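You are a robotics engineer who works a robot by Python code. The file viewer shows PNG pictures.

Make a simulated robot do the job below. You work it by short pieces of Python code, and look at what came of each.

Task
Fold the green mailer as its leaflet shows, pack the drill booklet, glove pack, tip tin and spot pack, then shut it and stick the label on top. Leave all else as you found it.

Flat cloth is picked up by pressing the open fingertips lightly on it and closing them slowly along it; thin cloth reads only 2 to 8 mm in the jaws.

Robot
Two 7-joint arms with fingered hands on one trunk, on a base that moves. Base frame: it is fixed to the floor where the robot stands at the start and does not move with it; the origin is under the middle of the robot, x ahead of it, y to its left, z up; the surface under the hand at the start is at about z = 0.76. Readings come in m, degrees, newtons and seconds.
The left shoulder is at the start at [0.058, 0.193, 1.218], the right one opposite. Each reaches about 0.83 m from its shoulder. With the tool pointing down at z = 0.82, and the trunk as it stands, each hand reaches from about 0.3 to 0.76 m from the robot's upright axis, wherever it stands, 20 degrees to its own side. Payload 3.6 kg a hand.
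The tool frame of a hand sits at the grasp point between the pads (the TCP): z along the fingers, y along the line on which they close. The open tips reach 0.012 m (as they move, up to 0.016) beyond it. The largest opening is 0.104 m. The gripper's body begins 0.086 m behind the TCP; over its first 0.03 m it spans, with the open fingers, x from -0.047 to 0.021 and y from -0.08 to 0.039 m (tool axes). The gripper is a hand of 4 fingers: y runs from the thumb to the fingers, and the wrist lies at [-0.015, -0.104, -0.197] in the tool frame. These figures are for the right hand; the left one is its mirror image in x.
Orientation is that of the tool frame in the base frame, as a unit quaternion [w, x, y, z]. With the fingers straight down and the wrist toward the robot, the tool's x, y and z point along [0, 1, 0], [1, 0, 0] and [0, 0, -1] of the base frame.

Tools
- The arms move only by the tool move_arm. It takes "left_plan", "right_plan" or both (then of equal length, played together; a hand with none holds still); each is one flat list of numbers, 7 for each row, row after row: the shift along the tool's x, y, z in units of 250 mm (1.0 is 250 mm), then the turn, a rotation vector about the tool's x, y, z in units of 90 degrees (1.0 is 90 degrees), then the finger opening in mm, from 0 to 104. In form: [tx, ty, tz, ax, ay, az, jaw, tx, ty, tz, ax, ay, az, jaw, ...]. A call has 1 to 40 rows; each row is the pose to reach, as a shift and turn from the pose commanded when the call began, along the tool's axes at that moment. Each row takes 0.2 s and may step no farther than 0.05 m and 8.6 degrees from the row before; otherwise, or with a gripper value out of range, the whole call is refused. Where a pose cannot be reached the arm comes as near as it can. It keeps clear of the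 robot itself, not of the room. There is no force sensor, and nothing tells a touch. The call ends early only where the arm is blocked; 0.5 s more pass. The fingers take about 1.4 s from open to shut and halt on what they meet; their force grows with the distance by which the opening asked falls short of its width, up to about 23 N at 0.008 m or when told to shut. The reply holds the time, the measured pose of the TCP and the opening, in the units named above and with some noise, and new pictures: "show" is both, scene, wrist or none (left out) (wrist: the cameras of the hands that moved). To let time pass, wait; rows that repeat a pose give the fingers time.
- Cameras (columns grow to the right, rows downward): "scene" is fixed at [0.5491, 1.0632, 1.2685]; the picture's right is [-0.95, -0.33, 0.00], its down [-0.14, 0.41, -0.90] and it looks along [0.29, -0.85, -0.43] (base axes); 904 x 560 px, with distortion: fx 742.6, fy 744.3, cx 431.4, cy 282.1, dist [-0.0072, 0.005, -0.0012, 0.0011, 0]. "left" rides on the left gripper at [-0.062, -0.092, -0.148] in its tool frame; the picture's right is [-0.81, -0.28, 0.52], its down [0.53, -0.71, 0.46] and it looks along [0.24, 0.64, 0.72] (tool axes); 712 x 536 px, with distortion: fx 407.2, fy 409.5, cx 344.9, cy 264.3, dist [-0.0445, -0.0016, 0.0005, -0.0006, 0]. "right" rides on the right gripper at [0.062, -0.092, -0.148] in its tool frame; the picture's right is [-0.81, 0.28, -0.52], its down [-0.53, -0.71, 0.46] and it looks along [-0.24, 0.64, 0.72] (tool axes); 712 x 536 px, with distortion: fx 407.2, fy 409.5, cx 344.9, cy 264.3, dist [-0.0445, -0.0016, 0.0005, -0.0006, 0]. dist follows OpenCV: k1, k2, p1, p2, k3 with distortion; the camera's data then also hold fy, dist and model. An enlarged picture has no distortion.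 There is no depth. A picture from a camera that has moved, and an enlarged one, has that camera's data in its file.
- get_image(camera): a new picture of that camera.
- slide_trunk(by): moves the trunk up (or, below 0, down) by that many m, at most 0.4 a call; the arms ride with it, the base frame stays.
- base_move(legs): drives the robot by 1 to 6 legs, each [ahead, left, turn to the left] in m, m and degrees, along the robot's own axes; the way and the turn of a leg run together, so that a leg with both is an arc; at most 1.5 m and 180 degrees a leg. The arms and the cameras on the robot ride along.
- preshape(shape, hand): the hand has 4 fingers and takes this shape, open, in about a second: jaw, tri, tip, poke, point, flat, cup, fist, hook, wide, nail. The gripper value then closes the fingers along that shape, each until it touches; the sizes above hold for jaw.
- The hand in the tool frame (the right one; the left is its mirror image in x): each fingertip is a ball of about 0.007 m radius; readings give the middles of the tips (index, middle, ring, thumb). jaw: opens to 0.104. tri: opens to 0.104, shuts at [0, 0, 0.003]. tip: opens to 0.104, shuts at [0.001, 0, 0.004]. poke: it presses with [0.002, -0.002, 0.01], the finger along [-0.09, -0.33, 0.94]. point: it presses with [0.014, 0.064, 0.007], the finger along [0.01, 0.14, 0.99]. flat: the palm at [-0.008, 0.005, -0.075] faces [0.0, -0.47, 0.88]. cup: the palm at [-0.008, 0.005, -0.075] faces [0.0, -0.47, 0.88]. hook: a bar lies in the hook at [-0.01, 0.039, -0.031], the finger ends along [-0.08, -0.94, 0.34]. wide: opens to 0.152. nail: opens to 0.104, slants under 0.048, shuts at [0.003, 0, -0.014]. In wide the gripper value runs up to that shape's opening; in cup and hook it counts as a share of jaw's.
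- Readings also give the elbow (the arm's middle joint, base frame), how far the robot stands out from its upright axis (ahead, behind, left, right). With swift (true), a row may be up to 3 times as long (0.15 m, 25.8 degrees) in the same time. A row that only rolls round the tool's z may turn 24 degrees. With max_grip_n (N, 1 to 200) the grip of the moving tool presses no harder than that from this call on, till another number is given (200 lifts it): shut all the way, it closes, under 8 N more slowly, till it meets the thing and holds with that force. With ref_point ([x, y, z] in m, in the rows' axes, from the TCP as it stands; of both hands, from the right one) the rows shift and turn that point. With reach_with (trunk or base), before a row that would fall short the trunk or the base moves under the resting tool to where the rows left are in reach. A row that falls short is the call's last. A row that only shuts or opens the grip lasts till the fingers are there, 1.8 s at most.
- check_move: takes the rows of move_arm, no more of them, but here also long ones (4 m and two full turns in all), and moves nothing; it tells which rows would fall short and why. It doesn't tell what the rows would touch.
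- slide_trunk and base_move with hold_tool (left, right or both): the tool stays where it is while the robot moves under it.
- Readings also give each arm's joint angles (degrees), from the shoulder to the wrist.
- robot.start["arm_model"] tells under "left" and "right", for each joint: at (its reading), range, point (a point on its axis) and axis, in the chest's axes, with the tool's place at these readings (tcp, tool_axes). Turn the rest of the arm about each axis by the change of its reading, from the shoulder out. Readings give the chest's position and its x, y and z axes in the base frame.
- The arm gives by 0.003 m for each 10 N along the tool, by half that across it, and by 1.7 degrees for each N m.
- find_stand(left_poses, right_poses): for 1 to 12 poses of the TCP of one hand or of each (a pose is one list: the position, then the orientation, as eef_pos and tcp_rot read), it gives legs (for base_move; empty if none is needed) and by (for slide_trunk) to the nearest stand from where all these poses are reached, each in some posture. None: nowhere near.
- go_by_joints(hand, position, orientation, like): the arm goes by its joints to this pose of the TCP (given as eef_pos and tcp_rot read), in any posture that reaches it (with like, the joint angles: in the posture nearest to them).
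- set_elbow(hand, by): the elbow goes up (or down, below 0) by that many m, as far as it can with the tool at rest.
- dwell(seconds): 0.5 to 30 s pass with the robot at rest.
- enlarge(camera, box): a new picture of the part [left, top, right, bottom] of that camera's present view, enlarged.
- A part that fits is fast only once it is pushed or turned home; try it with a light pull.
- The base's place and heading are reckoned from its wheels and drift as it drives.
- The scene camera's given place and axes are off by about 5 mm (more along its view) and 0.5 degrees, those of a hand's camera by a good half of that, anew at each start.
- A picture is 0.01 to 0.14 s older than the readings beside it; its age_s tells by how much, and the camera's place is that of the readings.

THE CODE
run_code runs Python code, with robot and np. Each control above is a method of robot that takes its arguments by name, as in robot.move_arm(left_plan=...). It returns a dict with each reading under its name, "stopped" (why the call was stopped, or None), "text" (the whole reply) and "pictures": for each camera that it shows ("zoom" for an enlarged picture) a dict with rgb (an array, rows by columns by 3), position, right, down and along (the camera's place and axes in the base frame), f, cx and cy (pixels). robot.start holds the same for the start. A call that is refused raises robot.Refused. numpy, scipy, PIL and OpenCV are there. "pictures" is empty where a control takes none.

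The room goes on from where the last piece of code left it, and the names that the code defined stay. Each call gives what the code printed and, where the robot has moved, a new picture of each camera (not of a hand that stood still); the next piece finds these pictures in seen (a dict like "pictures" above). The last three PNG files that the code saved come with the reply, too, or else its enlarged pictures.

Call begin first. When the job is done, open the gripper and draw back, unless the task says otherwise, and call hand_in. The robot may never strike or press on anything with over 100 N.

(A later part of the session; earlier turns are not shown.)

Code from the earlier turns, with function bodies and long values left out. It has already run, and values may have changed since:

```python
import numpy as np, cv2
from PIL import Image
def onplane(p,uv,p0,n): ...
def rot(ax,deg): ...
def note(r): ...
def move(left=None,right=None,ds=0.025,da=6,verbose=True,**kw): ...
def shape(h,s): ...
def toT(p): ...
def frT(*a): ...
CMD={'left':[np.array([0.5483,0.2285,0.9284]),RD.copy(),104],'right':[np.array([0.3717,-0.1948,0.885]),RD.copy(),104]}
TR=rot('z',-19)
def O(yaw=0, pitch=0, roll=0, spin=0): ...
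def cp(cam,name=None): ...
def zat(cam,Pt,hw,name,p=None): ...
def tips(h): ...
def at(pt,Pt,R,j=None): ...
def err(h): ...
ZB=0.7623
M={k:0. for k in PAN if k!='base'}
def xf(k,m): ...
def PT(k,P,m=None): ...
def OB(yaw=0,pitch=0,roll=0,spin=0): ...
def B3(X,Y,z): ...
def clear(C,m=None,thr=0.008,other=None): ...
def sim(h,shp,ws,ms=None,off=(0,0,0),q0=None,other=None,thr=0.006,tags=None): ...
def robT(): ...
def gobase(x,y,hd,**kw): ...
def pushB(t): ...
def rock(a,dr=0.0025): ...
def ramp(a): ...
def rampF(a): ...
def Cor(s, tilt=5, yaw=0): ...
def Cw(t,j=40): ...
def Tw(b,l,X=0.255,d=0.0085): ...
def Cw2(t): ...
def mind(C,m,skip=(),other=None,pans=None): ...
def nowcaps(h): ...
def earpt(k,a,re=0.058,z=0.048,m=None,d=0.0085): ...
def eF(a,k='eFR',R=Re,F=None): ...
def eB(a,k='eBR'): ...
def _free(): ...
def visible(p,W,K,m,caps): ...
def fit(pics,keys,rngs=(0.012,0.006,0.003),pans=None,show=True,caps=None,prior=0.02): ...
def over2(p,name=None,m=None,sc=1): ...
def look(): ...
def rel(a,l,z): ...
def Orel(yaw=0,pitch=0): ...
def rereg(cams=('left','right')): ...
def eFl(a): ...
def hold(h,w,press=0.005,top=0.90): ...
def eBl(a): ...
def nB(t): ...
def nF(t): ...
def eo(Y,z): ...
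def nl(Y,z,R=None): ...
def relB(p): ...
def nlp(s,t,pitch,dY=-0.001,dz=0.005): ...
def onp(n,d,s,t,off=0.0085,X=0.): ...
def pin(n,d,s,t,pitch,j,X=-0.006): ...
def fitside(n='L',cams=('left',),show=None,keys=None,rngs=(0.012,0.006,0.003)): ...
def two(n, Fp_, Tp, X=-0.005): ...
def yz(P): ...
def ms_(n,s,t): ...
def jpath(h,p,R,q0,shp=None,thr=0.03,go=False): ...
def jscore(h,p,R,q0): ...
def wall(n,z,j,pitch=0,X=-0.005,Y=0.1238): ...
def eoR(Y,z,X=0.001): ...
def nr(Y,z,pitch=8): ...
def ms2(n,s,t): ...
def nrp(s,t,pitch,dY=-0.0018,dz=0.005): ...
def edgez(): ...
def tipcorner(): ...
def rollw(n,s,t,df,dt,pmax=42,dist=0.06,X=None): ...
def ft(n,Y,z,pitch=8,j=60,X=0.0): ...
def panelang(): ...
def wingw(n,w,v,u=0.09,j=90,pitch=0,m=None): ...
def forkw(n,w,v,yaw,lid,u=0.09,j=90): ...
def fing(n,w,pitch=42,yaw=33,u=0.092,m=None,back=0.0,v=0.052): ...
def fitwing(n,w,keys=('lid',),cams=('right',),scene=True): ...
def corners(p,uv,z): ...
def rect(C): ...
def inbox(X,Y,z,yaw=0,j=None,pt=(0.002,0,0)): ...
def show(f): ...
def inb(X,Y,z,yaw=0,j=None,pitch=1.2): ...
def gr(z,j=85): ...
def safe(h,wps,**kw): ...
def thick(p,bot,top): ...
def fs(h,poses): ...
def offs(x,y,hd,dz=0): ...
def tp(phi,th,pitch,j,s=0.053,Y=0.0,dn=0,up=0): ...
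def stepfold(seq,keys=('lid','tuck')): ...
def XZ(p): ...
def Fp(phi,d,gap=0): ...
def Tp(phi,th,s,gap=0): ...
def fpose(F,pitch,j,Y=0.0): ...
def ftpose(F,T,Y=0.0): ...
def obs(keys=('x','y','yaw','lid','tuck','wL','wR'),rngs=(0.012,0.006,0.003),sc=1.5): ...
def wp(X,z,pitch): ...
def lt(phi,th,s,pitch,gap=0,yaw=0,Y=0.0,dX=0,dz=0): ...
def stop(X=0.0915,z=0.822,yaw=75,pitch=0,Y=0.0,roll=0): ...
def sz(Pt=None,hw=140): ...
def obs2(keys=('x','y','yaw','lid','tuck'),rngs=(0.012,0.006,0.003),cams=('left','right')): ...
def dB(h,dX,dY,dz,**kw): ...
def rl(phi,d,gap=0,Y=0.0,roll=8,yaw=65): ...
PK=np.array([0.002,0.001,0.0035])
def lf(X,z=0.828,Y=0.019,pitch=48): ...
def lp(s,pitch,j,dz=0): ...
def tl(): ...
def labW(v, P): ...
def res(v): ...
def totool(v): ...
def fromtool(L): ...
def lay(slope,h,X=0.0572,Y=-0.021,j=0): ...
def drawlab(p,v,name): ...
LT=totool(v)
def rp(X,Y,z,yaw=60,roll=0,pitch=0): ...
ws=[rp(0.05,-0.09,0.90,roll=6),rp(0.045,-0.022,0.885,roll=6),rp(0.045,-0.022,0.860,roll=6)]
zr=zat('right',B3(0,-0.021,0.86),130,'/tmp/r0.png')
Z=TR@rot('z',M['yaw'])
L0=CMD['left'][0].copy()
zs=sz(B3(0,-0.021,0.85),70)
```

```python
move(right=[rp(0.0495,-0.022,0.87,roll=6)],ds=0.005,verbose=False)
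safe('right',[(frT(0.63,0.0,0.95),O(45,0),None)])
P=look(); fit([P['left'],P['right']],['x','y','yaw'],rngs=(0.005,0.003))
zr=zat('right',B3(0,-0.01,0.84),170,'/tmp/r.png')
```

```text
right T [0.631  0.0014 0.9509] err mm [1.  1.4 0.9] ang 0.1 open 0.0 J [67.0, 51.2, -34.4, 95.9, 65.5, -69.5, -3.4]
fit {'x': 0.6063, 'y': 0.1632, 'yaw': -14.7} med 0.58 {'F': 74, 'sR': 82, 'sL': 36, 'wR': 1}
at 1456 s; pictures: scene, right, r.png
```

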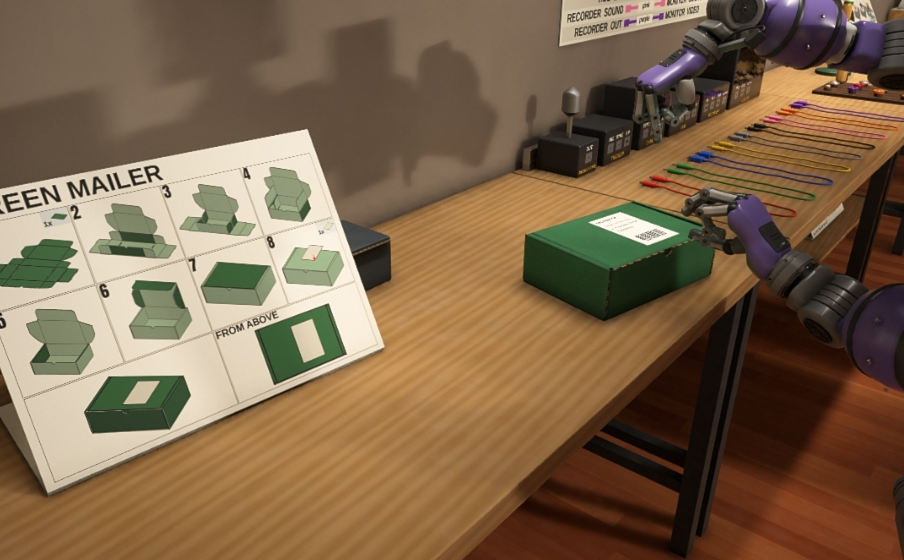

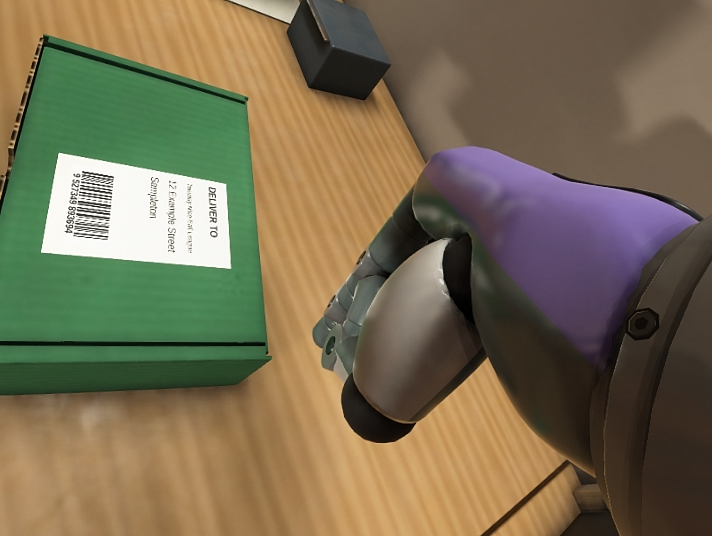

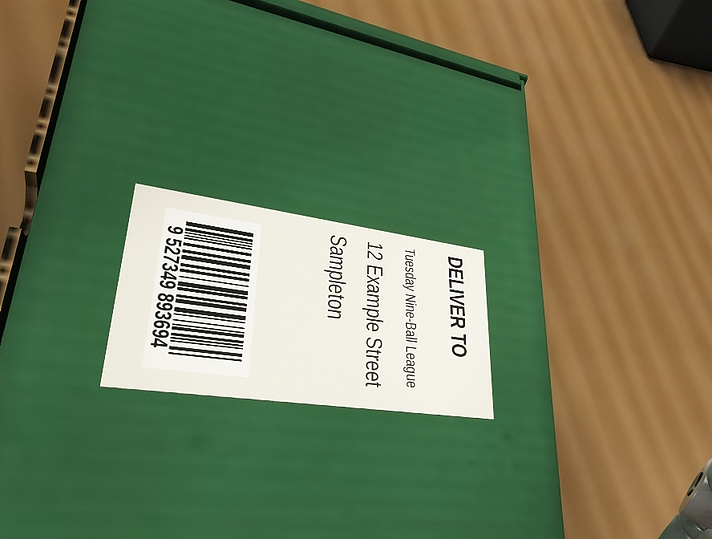

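```python
def labpos(z,uv):
    n=xf('lid',M)[0][:,2]; p0=PT('lid',(0.24,0,-0.0017)); C=relB(toT(onplane(z,uv,frT(p0),TR@n))); return C
C=labpos(zr,[(135,183),(484,250),(494,419),(100,386)]); print(C.round(4),C.mean(0).round(4))
print('box',relB(corners(P['right'],[(248,98),(270,357),(44,35)],0.841)).round(4),'notch',relB(corners(zr,[(26,171),(9,228)],0.8403)).round(4))
cx,cy=C.mean(0)[:2]
def zl_(X): return 0.8487-(0.049-X)*0.026
def press(X,Y,dp=0.003,t=1.0):
    move(right=[rp(X,Y,zl_(X)+0.008,roll=4)],ds=0.02,verbose=False)
    move(right=[rp(X,Y,zl_(X)-dp,roll=4)],ds=0.003,verbose=False)
    note(robot.dwell(seconds=t)); q=relB(toT(tips('right'))[0])+[0,0,ZB]; print(round(X,3),round(Y,3),'tip',q.round(4),'err',np.round(err('right'),1))
    move(right=[rp(X,Y,zl_(X)+0.008,roll=4)],ds=0.005,verbose=False)
move(left=[(CMD['left'][0]+Z@[-0.04,0.06,0.02],None,30)],verbose=False)
safe('right',[rp(cx,cy,0.875,roll=4)],verbose=False)
press(cx,cy)
press(cx+0.045,cy)
```

```text
[[-0.0592  0.0161  0.075 ]
 [ 0.0561  0.0154  0.0789]
 [ 0.0565 -0.0615  0.0789]
 [-0.0584 -0.0612  0.0751]] [-0.0013 -0.0228  0.077 ]
box [[ 0.0813  0.1258  0.0787]
 [ 0.0806 -0.127   0.0787]
 [-0.0841  0.1251  0.0787]] notch [[-0.0859  0.0096  0.078 ]
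 [-0.0863 -0.0129  0.078 ]]
-0.001 -0.023 tip [-0.0018 -0.0229  0.847 ] err [0.9 2.1 1.7]
0.044 -0.023 tip [ 0.0435 -0.0212  0.8468] err [0.9 1.9 1.4]
at 1467 s; pictures: scene, right, left
```

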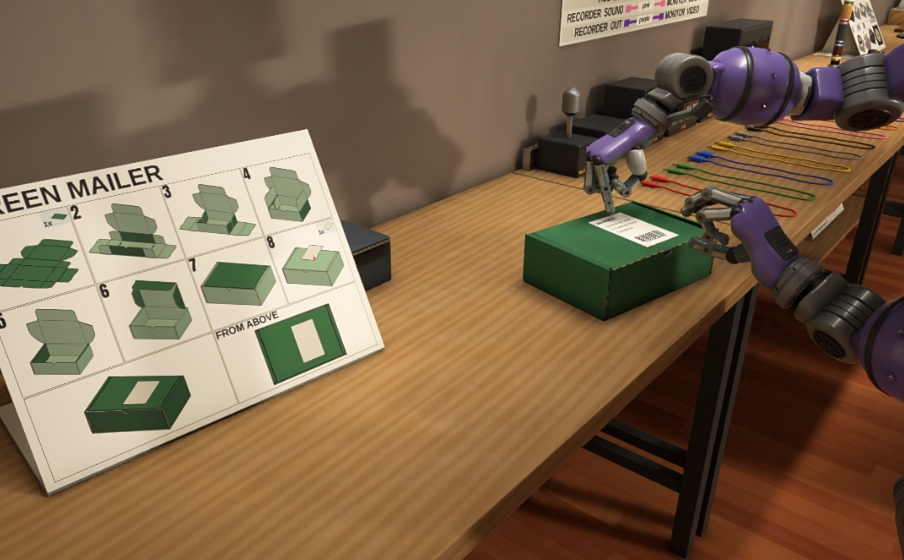

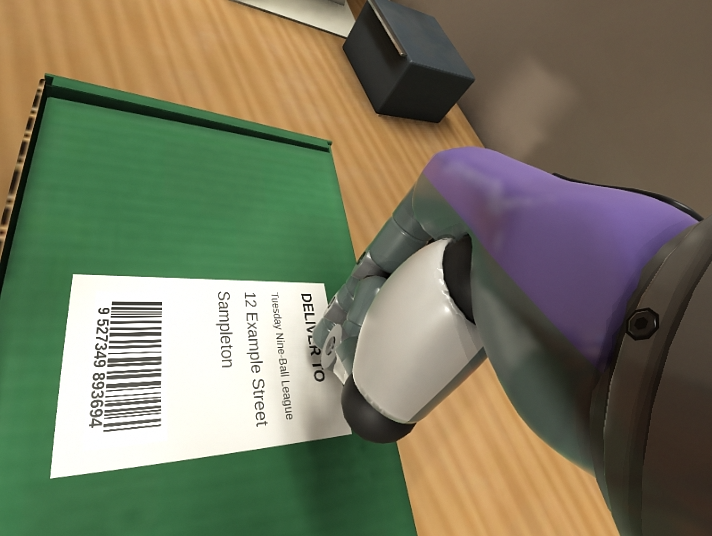

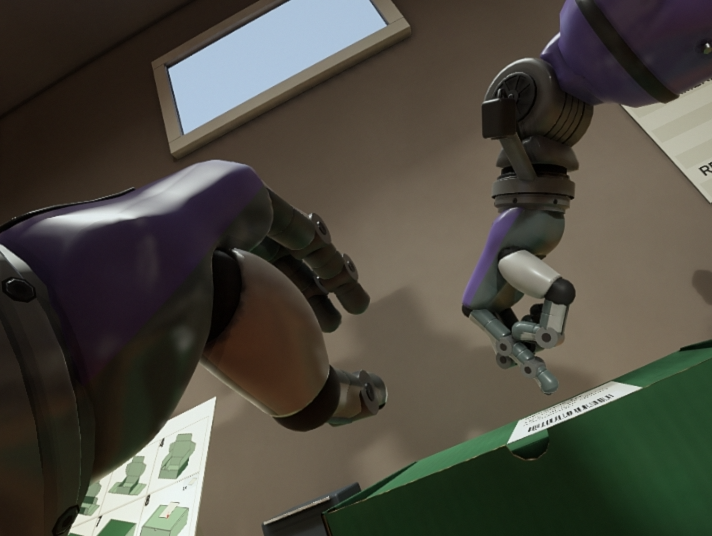

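```python
def zl_(X): return 0.8480-(0.049-X)*0.038
for dx,dy in [(0.045,0.026),(0.0,0.026),(-0.045,0.026),(-0.045,0.0),(-0.045,-0.026),(0.0,-0.026),(0.045,-0.026),(0.022,0),(-0.022,0),(0,0)]:
    press(cx+dx,cy+dy,dp=0.0035,t=1.0)
move(right=[rp(cx,cy,0.88,roll=4)],verbose=False)
safe('right',[(frT(0.60,-0.03,0.95),O(45,0),None)])
P=look(); zs=sz(B3(0,0,0.83),130); Image.fromarray(zs['rgb']).save('/tmp/s.png')
zr=zat('right',B3(0,-0.01,0.84),170,'/tmp/r.png')
```

```text
0.044 0.003 tip [0.0454 0.0034 0.8475] err [2.  0.7 2.8]
-0.001 0.003 tip [-0.0007  0.0054  0.8467] err [2.  2.4 3.4]
-0.046 0.003 tip [-0.0476  0.0043  0.8449] err [0.7 2.1 3.5]
-0.046 -0.023 tip [-0.0448 -0.0206  0.8451] err [1.7 1.5 2.7]
-0.046 -0.049 tip [-0.0445 -0.0484  0.8439] err [2.5 1.3 3.2]
-0.001 -0.049 tip [-0.0033 -0.0484  0.8465] err [-0.1  1.9  3.2]
0.044 -0.049 tip [ 0.0441 -0.0486  0.8478] err [2.1 0.5 3.2]
0.021 -0.023 tip [ 0.0206 -0.0242  0.8464] err [0.7 0.8 2.9]
-0.023 -0.023 tip [-0.0229 -0.022   0.8459] err [1.2 1.6 3.7]
-0.001 -0.023 tip [-0.0015 -0.022   0.8467] err [1.  1.4 3.5]
right T [ 0.6001 -0.0293  0.9495] err mm [ 0.1  0.7 -0.5] ang 0.3 open 0.0 J [60.0, 59.2, -30.8, 103.2, 69.5, -66.8, -2.6]
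at 1512 s; pictures: scene, right, s0.png, s.png, r.png
```

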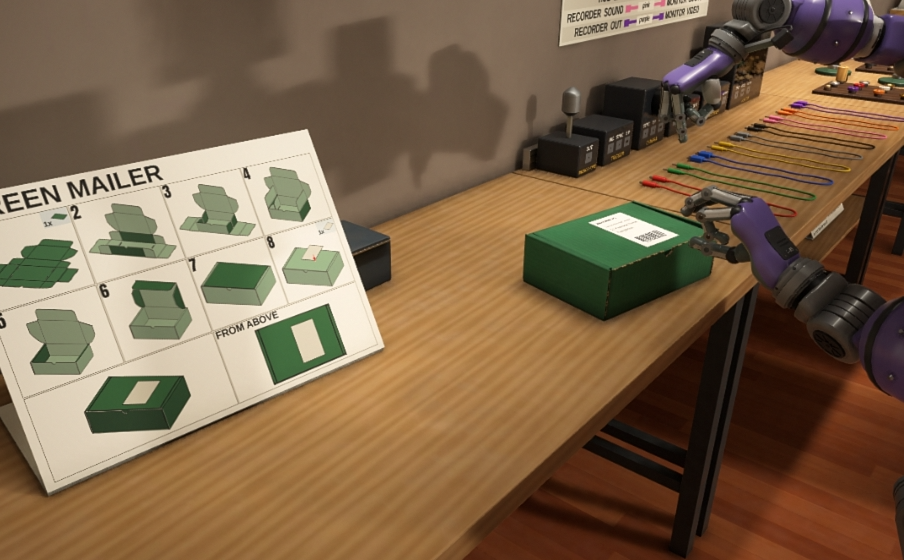

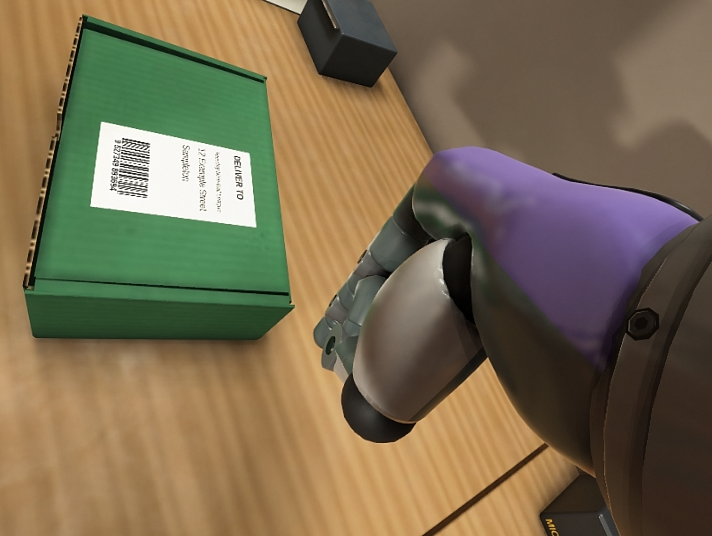

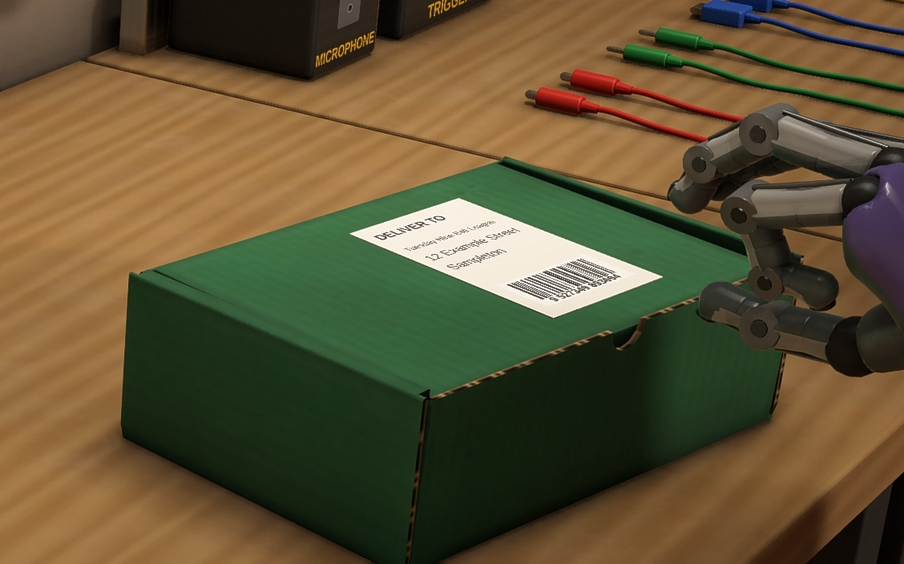

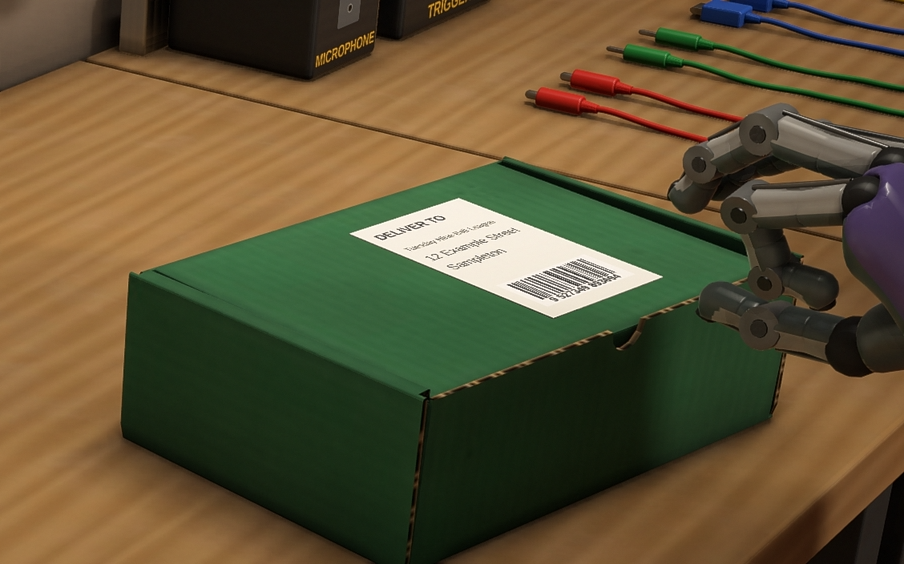

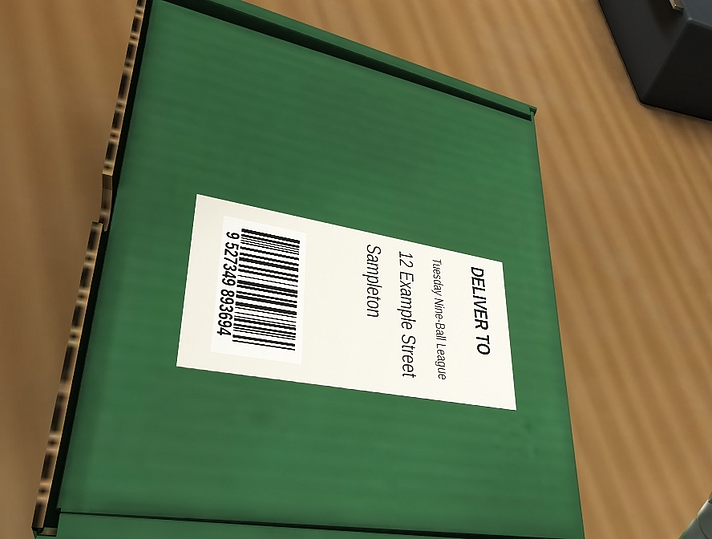

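```python
before=zr; view=list(CMD['right'])
move(right=[rp(cx,cy,0.88,roll=4),rp(cx,cy,zl_(cx)+0.006,roll=4)],verbose=False)
move(right=[rp(cx,cy,zl_(cx)-0.0012,roll=4)],ds=0.002); 
move(right=[rp(cx,cy+0.008,zl_(cx)-0.0012,roll=4)],ds=0.002)
move(right=[rp(cx,cy+0.008,0.88,roll=4)],ds=0.008,verbose=False)
safe('right',[tuple(view)])
P=look(); zr=zat('right',B3(0,-0.01,0.84),170,'/tmp/r.png')
zs2=sz(B3(0,0,0.83),130); Image.fromarray(zs2['rgb']).save('/tmp/s.png')
def labc(z):
    g=z['rgb'].astype(int); m=((g.min(2)>170)).astype(np.uint8); m=cv2.morphologyEx(m,cv2.MORPH_CLOSE,np.ones((15,15),np.uint8))
    cs,_=cv2.findContours(m,cv2.RETR_EXTERNAL,cv2.CHAIN_APPROX_NONE); c=max(cs,key=cv2.contourArea); return cv2.approxPolyDP(c,6,True)[:,0]
print(labc(zs).tolist(),labc(zs2).tolist())
```

```text
right T [0.6009 0.1404 0.849 ] err mm [0.8 1.3 0.8] ang 0.2 open 0.0 J [64.2, 33.0, -44.7, 89.7, 48.9, -62.2, 7.7]
right T [0.6035 0.1479 0.8493] err mm [1.3 1.  1.1] ang 0.4 open 0.0 J [64.9, 31.7, -45.0, 88.3, 48.4, -62.3, 7.7]
right T [ 0.6012 -0.0308  0.9516] err mm [ 1.2 -0.8  1.6] ang 0.3 open 0.0 J [60.8, 59.5, -31.6, 103.4, 69.6, -66.5, -2.2]
[[350, 233], [553, 317], [661, 277], [459, 198]] [[350, 233], [553, 317], [661, 277], [459, 198]]
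at 1521 s; pictures: scene, r.png, s0.png, s.png
```

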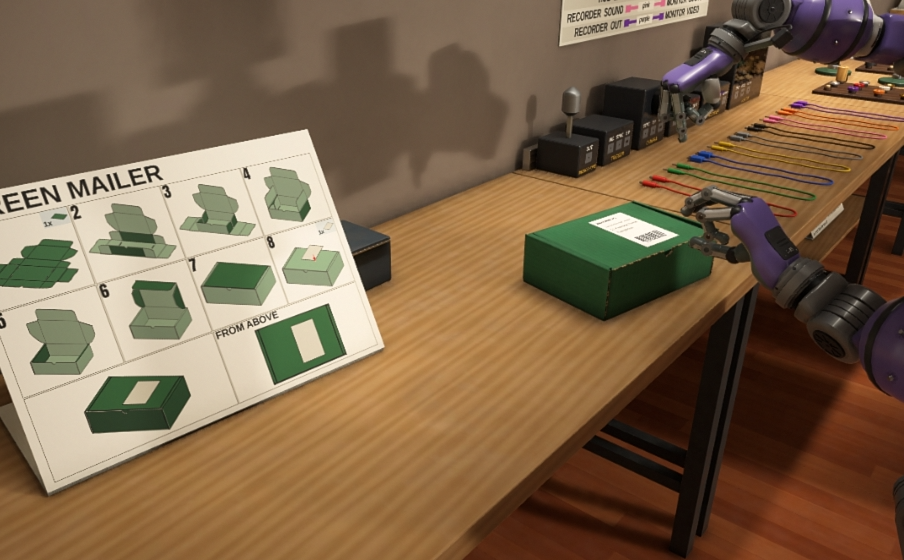

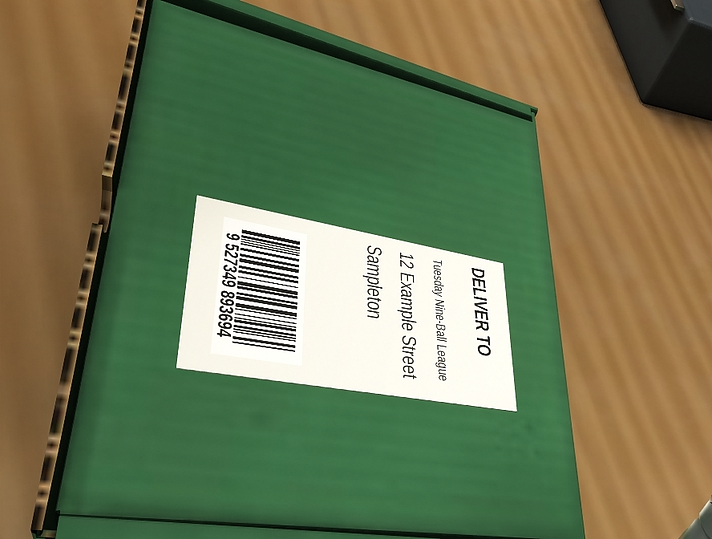

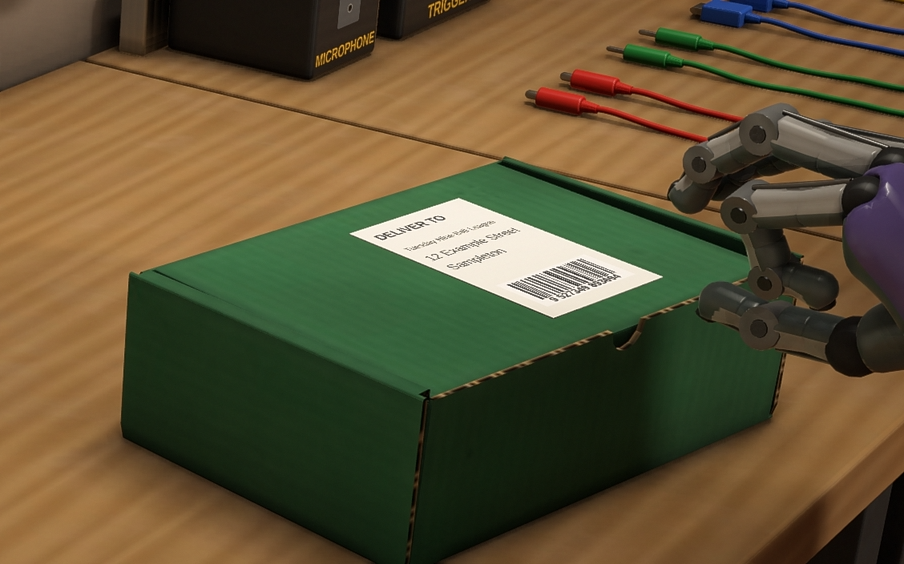

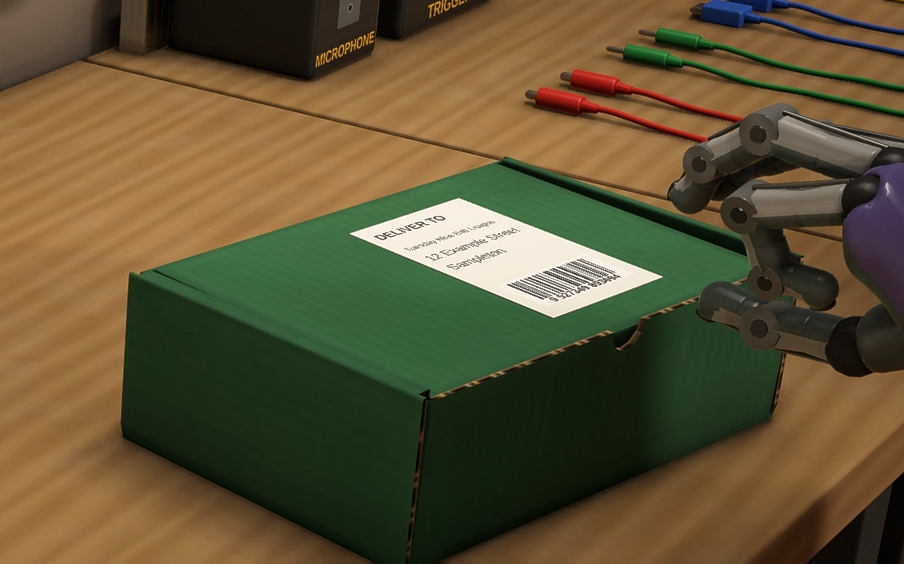

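```python
move(right=[rp(cx,cy,0.88,roll=4),rp(cx,cy,zl_(cx)+0.006,roll=4)],verbose=False)
move(right=[rp(cx,cy,zl_(cx)-0.003,roll=4)],ds=0.002); 
move(right=[rp(cx,cy+0.008,zl_(cx)-0.003,roll=4)],ds=0.002)
move(right=[rp(cx,cy+0.008,0.88,roll=4)],ds=0.004,verbose=False)
safe('right',[tuple(view)])
Mo=dict(M); P=look(); 
zs3=zat('scene',B3(0,0,0.83),130,'/tmp/s.png'); print(labc(zs2).tolist(),labc(zs3).tolist())
fit([P['left'],P['right']],['x','y','yaw'],rngs=(0.01,0.005,0.003))
zr=zat('right',B3(0,-0.01,0.84),170,'/tmp/r.png'); M['lid']=91.8
C=labpos(zr,labc(zr).astype(float)); print(C.round(4),C.mean(0).round(4))
```

```text
right T [0.6013 0.1416 0.848 ] err mm [1.1 2.4 1.6] ang 0.3 open 0.0 J [63.8, 32.7, -44.1, 89.6, 48.5, -62.2, 7.4]
right T [0.6043 0.1473 0.8507] err mm [2.1 0.4 4.3] ang 0.1 open 0.0 J [64.5, 31.5, -44.4, 88.6, 48.0, -62.5, 7.5]
right T [ 0.6014 -0.0297  0.9503] err mm [1.4 0.3 0.3] ang 0.4 open 0.0 J [59.9, 59.4, -31.0, 103.4, 69.4, -66.4, -2.3]
[[350, 233], [553, 317], [661, 277], [459, 198]] [[350, 233], [553, 317], [661, 277], [459, 198]]
fit {'x': 0.6059, 'y': 0.1631, 'yaw': -14.7} med 0.67 {'F': 89, 'sL': 39, 'wR': 1, 'sR': 96}
[[-0.0587  0.0148  0.0741]
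 [-0.0584 -0.0615  0.0741]
 [ 0.056  -0.061   0.0787]
 [ 0.0547  0.0149  0.0786]] [-0.0016 -0.0232  0.0764]
at 1531 s; pictures: scene, s.png, r.png
```

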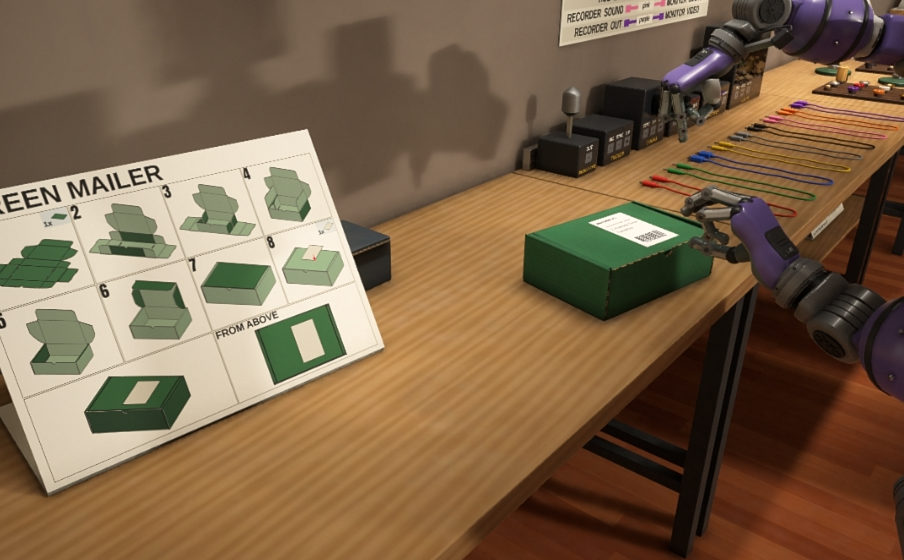

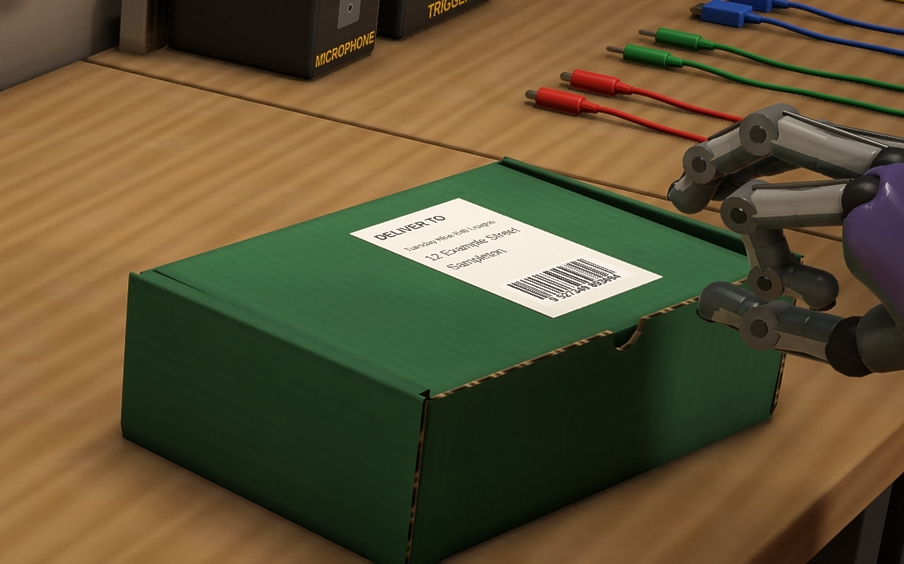

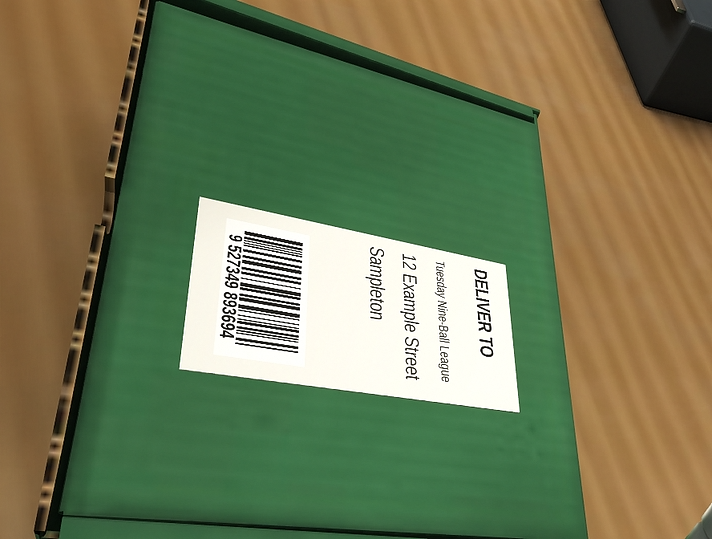

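```python
print(robT())
r=gobase(-0.12,0.10,robT()[2])
print(robT())
shape('left','jaw'); shape('right','jaw')
r=robot.dwell(seconds=10)
print(r['text'])
zat('scene',B3(0,0,0.83),130,'/tmp/s.png')
```

```text
[ 0.0204  0.1033 14.9758]
base [-0.1218  0.1    14.7758] None
[-0.1218  0.1    14.7758]
left jaw 0.0972 [[-0.0063, 0.0583, 0.0028], [0.0116, 0.0571, 0.0049], [0.0286, 0.052, 0.0015], [-0.0008, -0.0586, 0.0014]] None
right jaw 0.097 [[0.0049, 0.0559, 0.0031], [-0.0117, 0.0545, 0.0056], [-0.0283, 0.052, 0.0019], [-0.0002, -0.0562, 0.0033]] None
time_s: 1544.7
left_eef_pos: [0.3817, 0.1427, 0.9048]
left_tcp_rot: [0.536, 0.677, 0.416, 0.285]
left_opening: 0.1032
left_shape: jaw
left_fingertips: [[-0.0056, 0.0572, 0.0033], [0.0108, 0.059, 0.0037], [0.0275, 0.0586, 0.0019], [-0.0003, -0.0596, 0.0024]]
left_joint angles: [28.7, 31.4, -51.9, 100.9, -121.3, -40.3, 145.8]
left_elbow: [0.0158, 0.4711, 0.9402]
right_eef_pos: [0.4271, -0.1546, 0.9492]
right_tcp_rot: [-0.001, 0.512, 0.859, 0.002]
right_opening: 0.0977
right_shape: jaw
right_fingertips: [[0.0058, 0.0561, 0.0037], [-0.0113, 0.0593, 0.0035], [-0.0269, 0.0583, 0.0], [-0.0005, -0.0594, 0.0012]]
right_joint angles: [60.1, 59.3, -31.1, 103.3, 69.3, -66.5, -2.3]
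right_elbow: [0.0777, -0.3222, 1.0869]
trunk travel left (down, up): [-0.444, 0.093]
robot x, y, heading: [-0.0911, 0.1392, -1.8]
stands out: [0.605, 0.26, 0.412, 0.53]
chest position: [-0.0511, 0.1381, 1.2204]
chest axes: [[0.9132, -0.0254, -0.4067], [0.0278, 0.9996, 0.0], [0.4065, -0.0113, 0.9136]]
at 1545 s; pictures: scene, right, left, s.png
```

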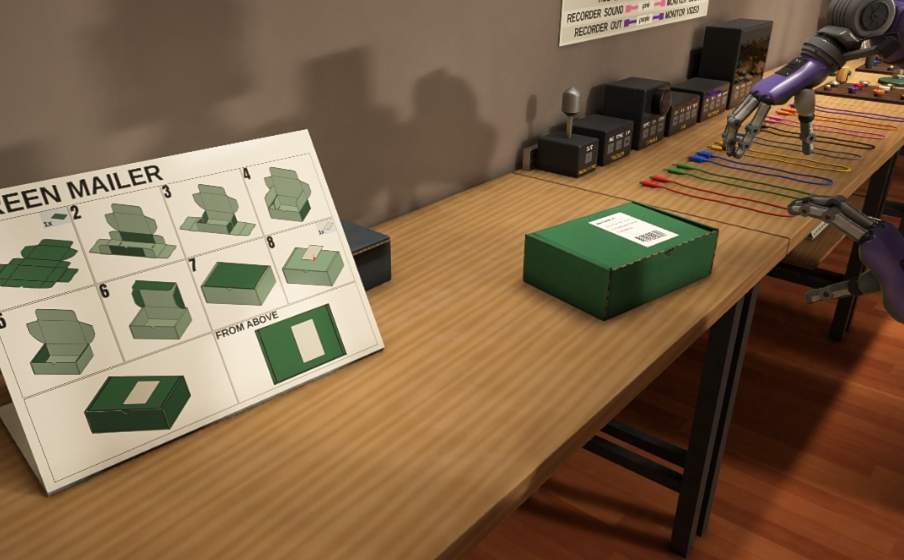

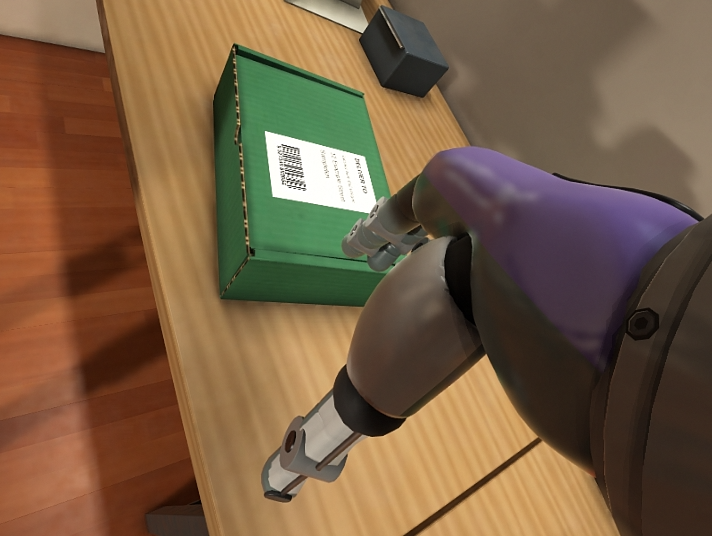

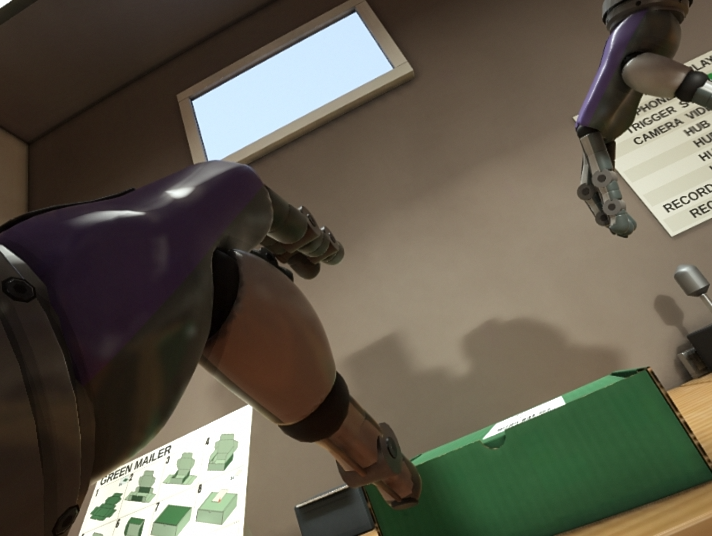

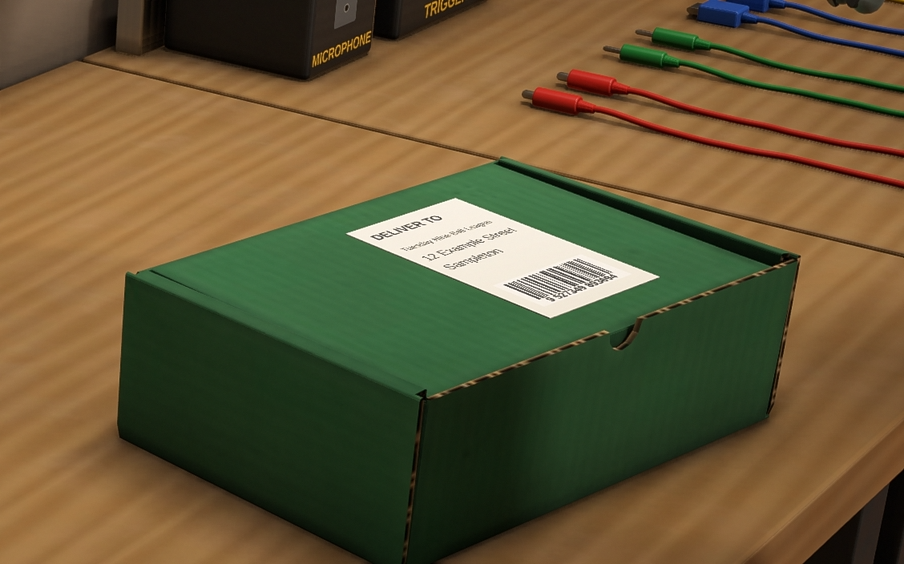

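Request:
hand_in()

```text
Handed in.
```

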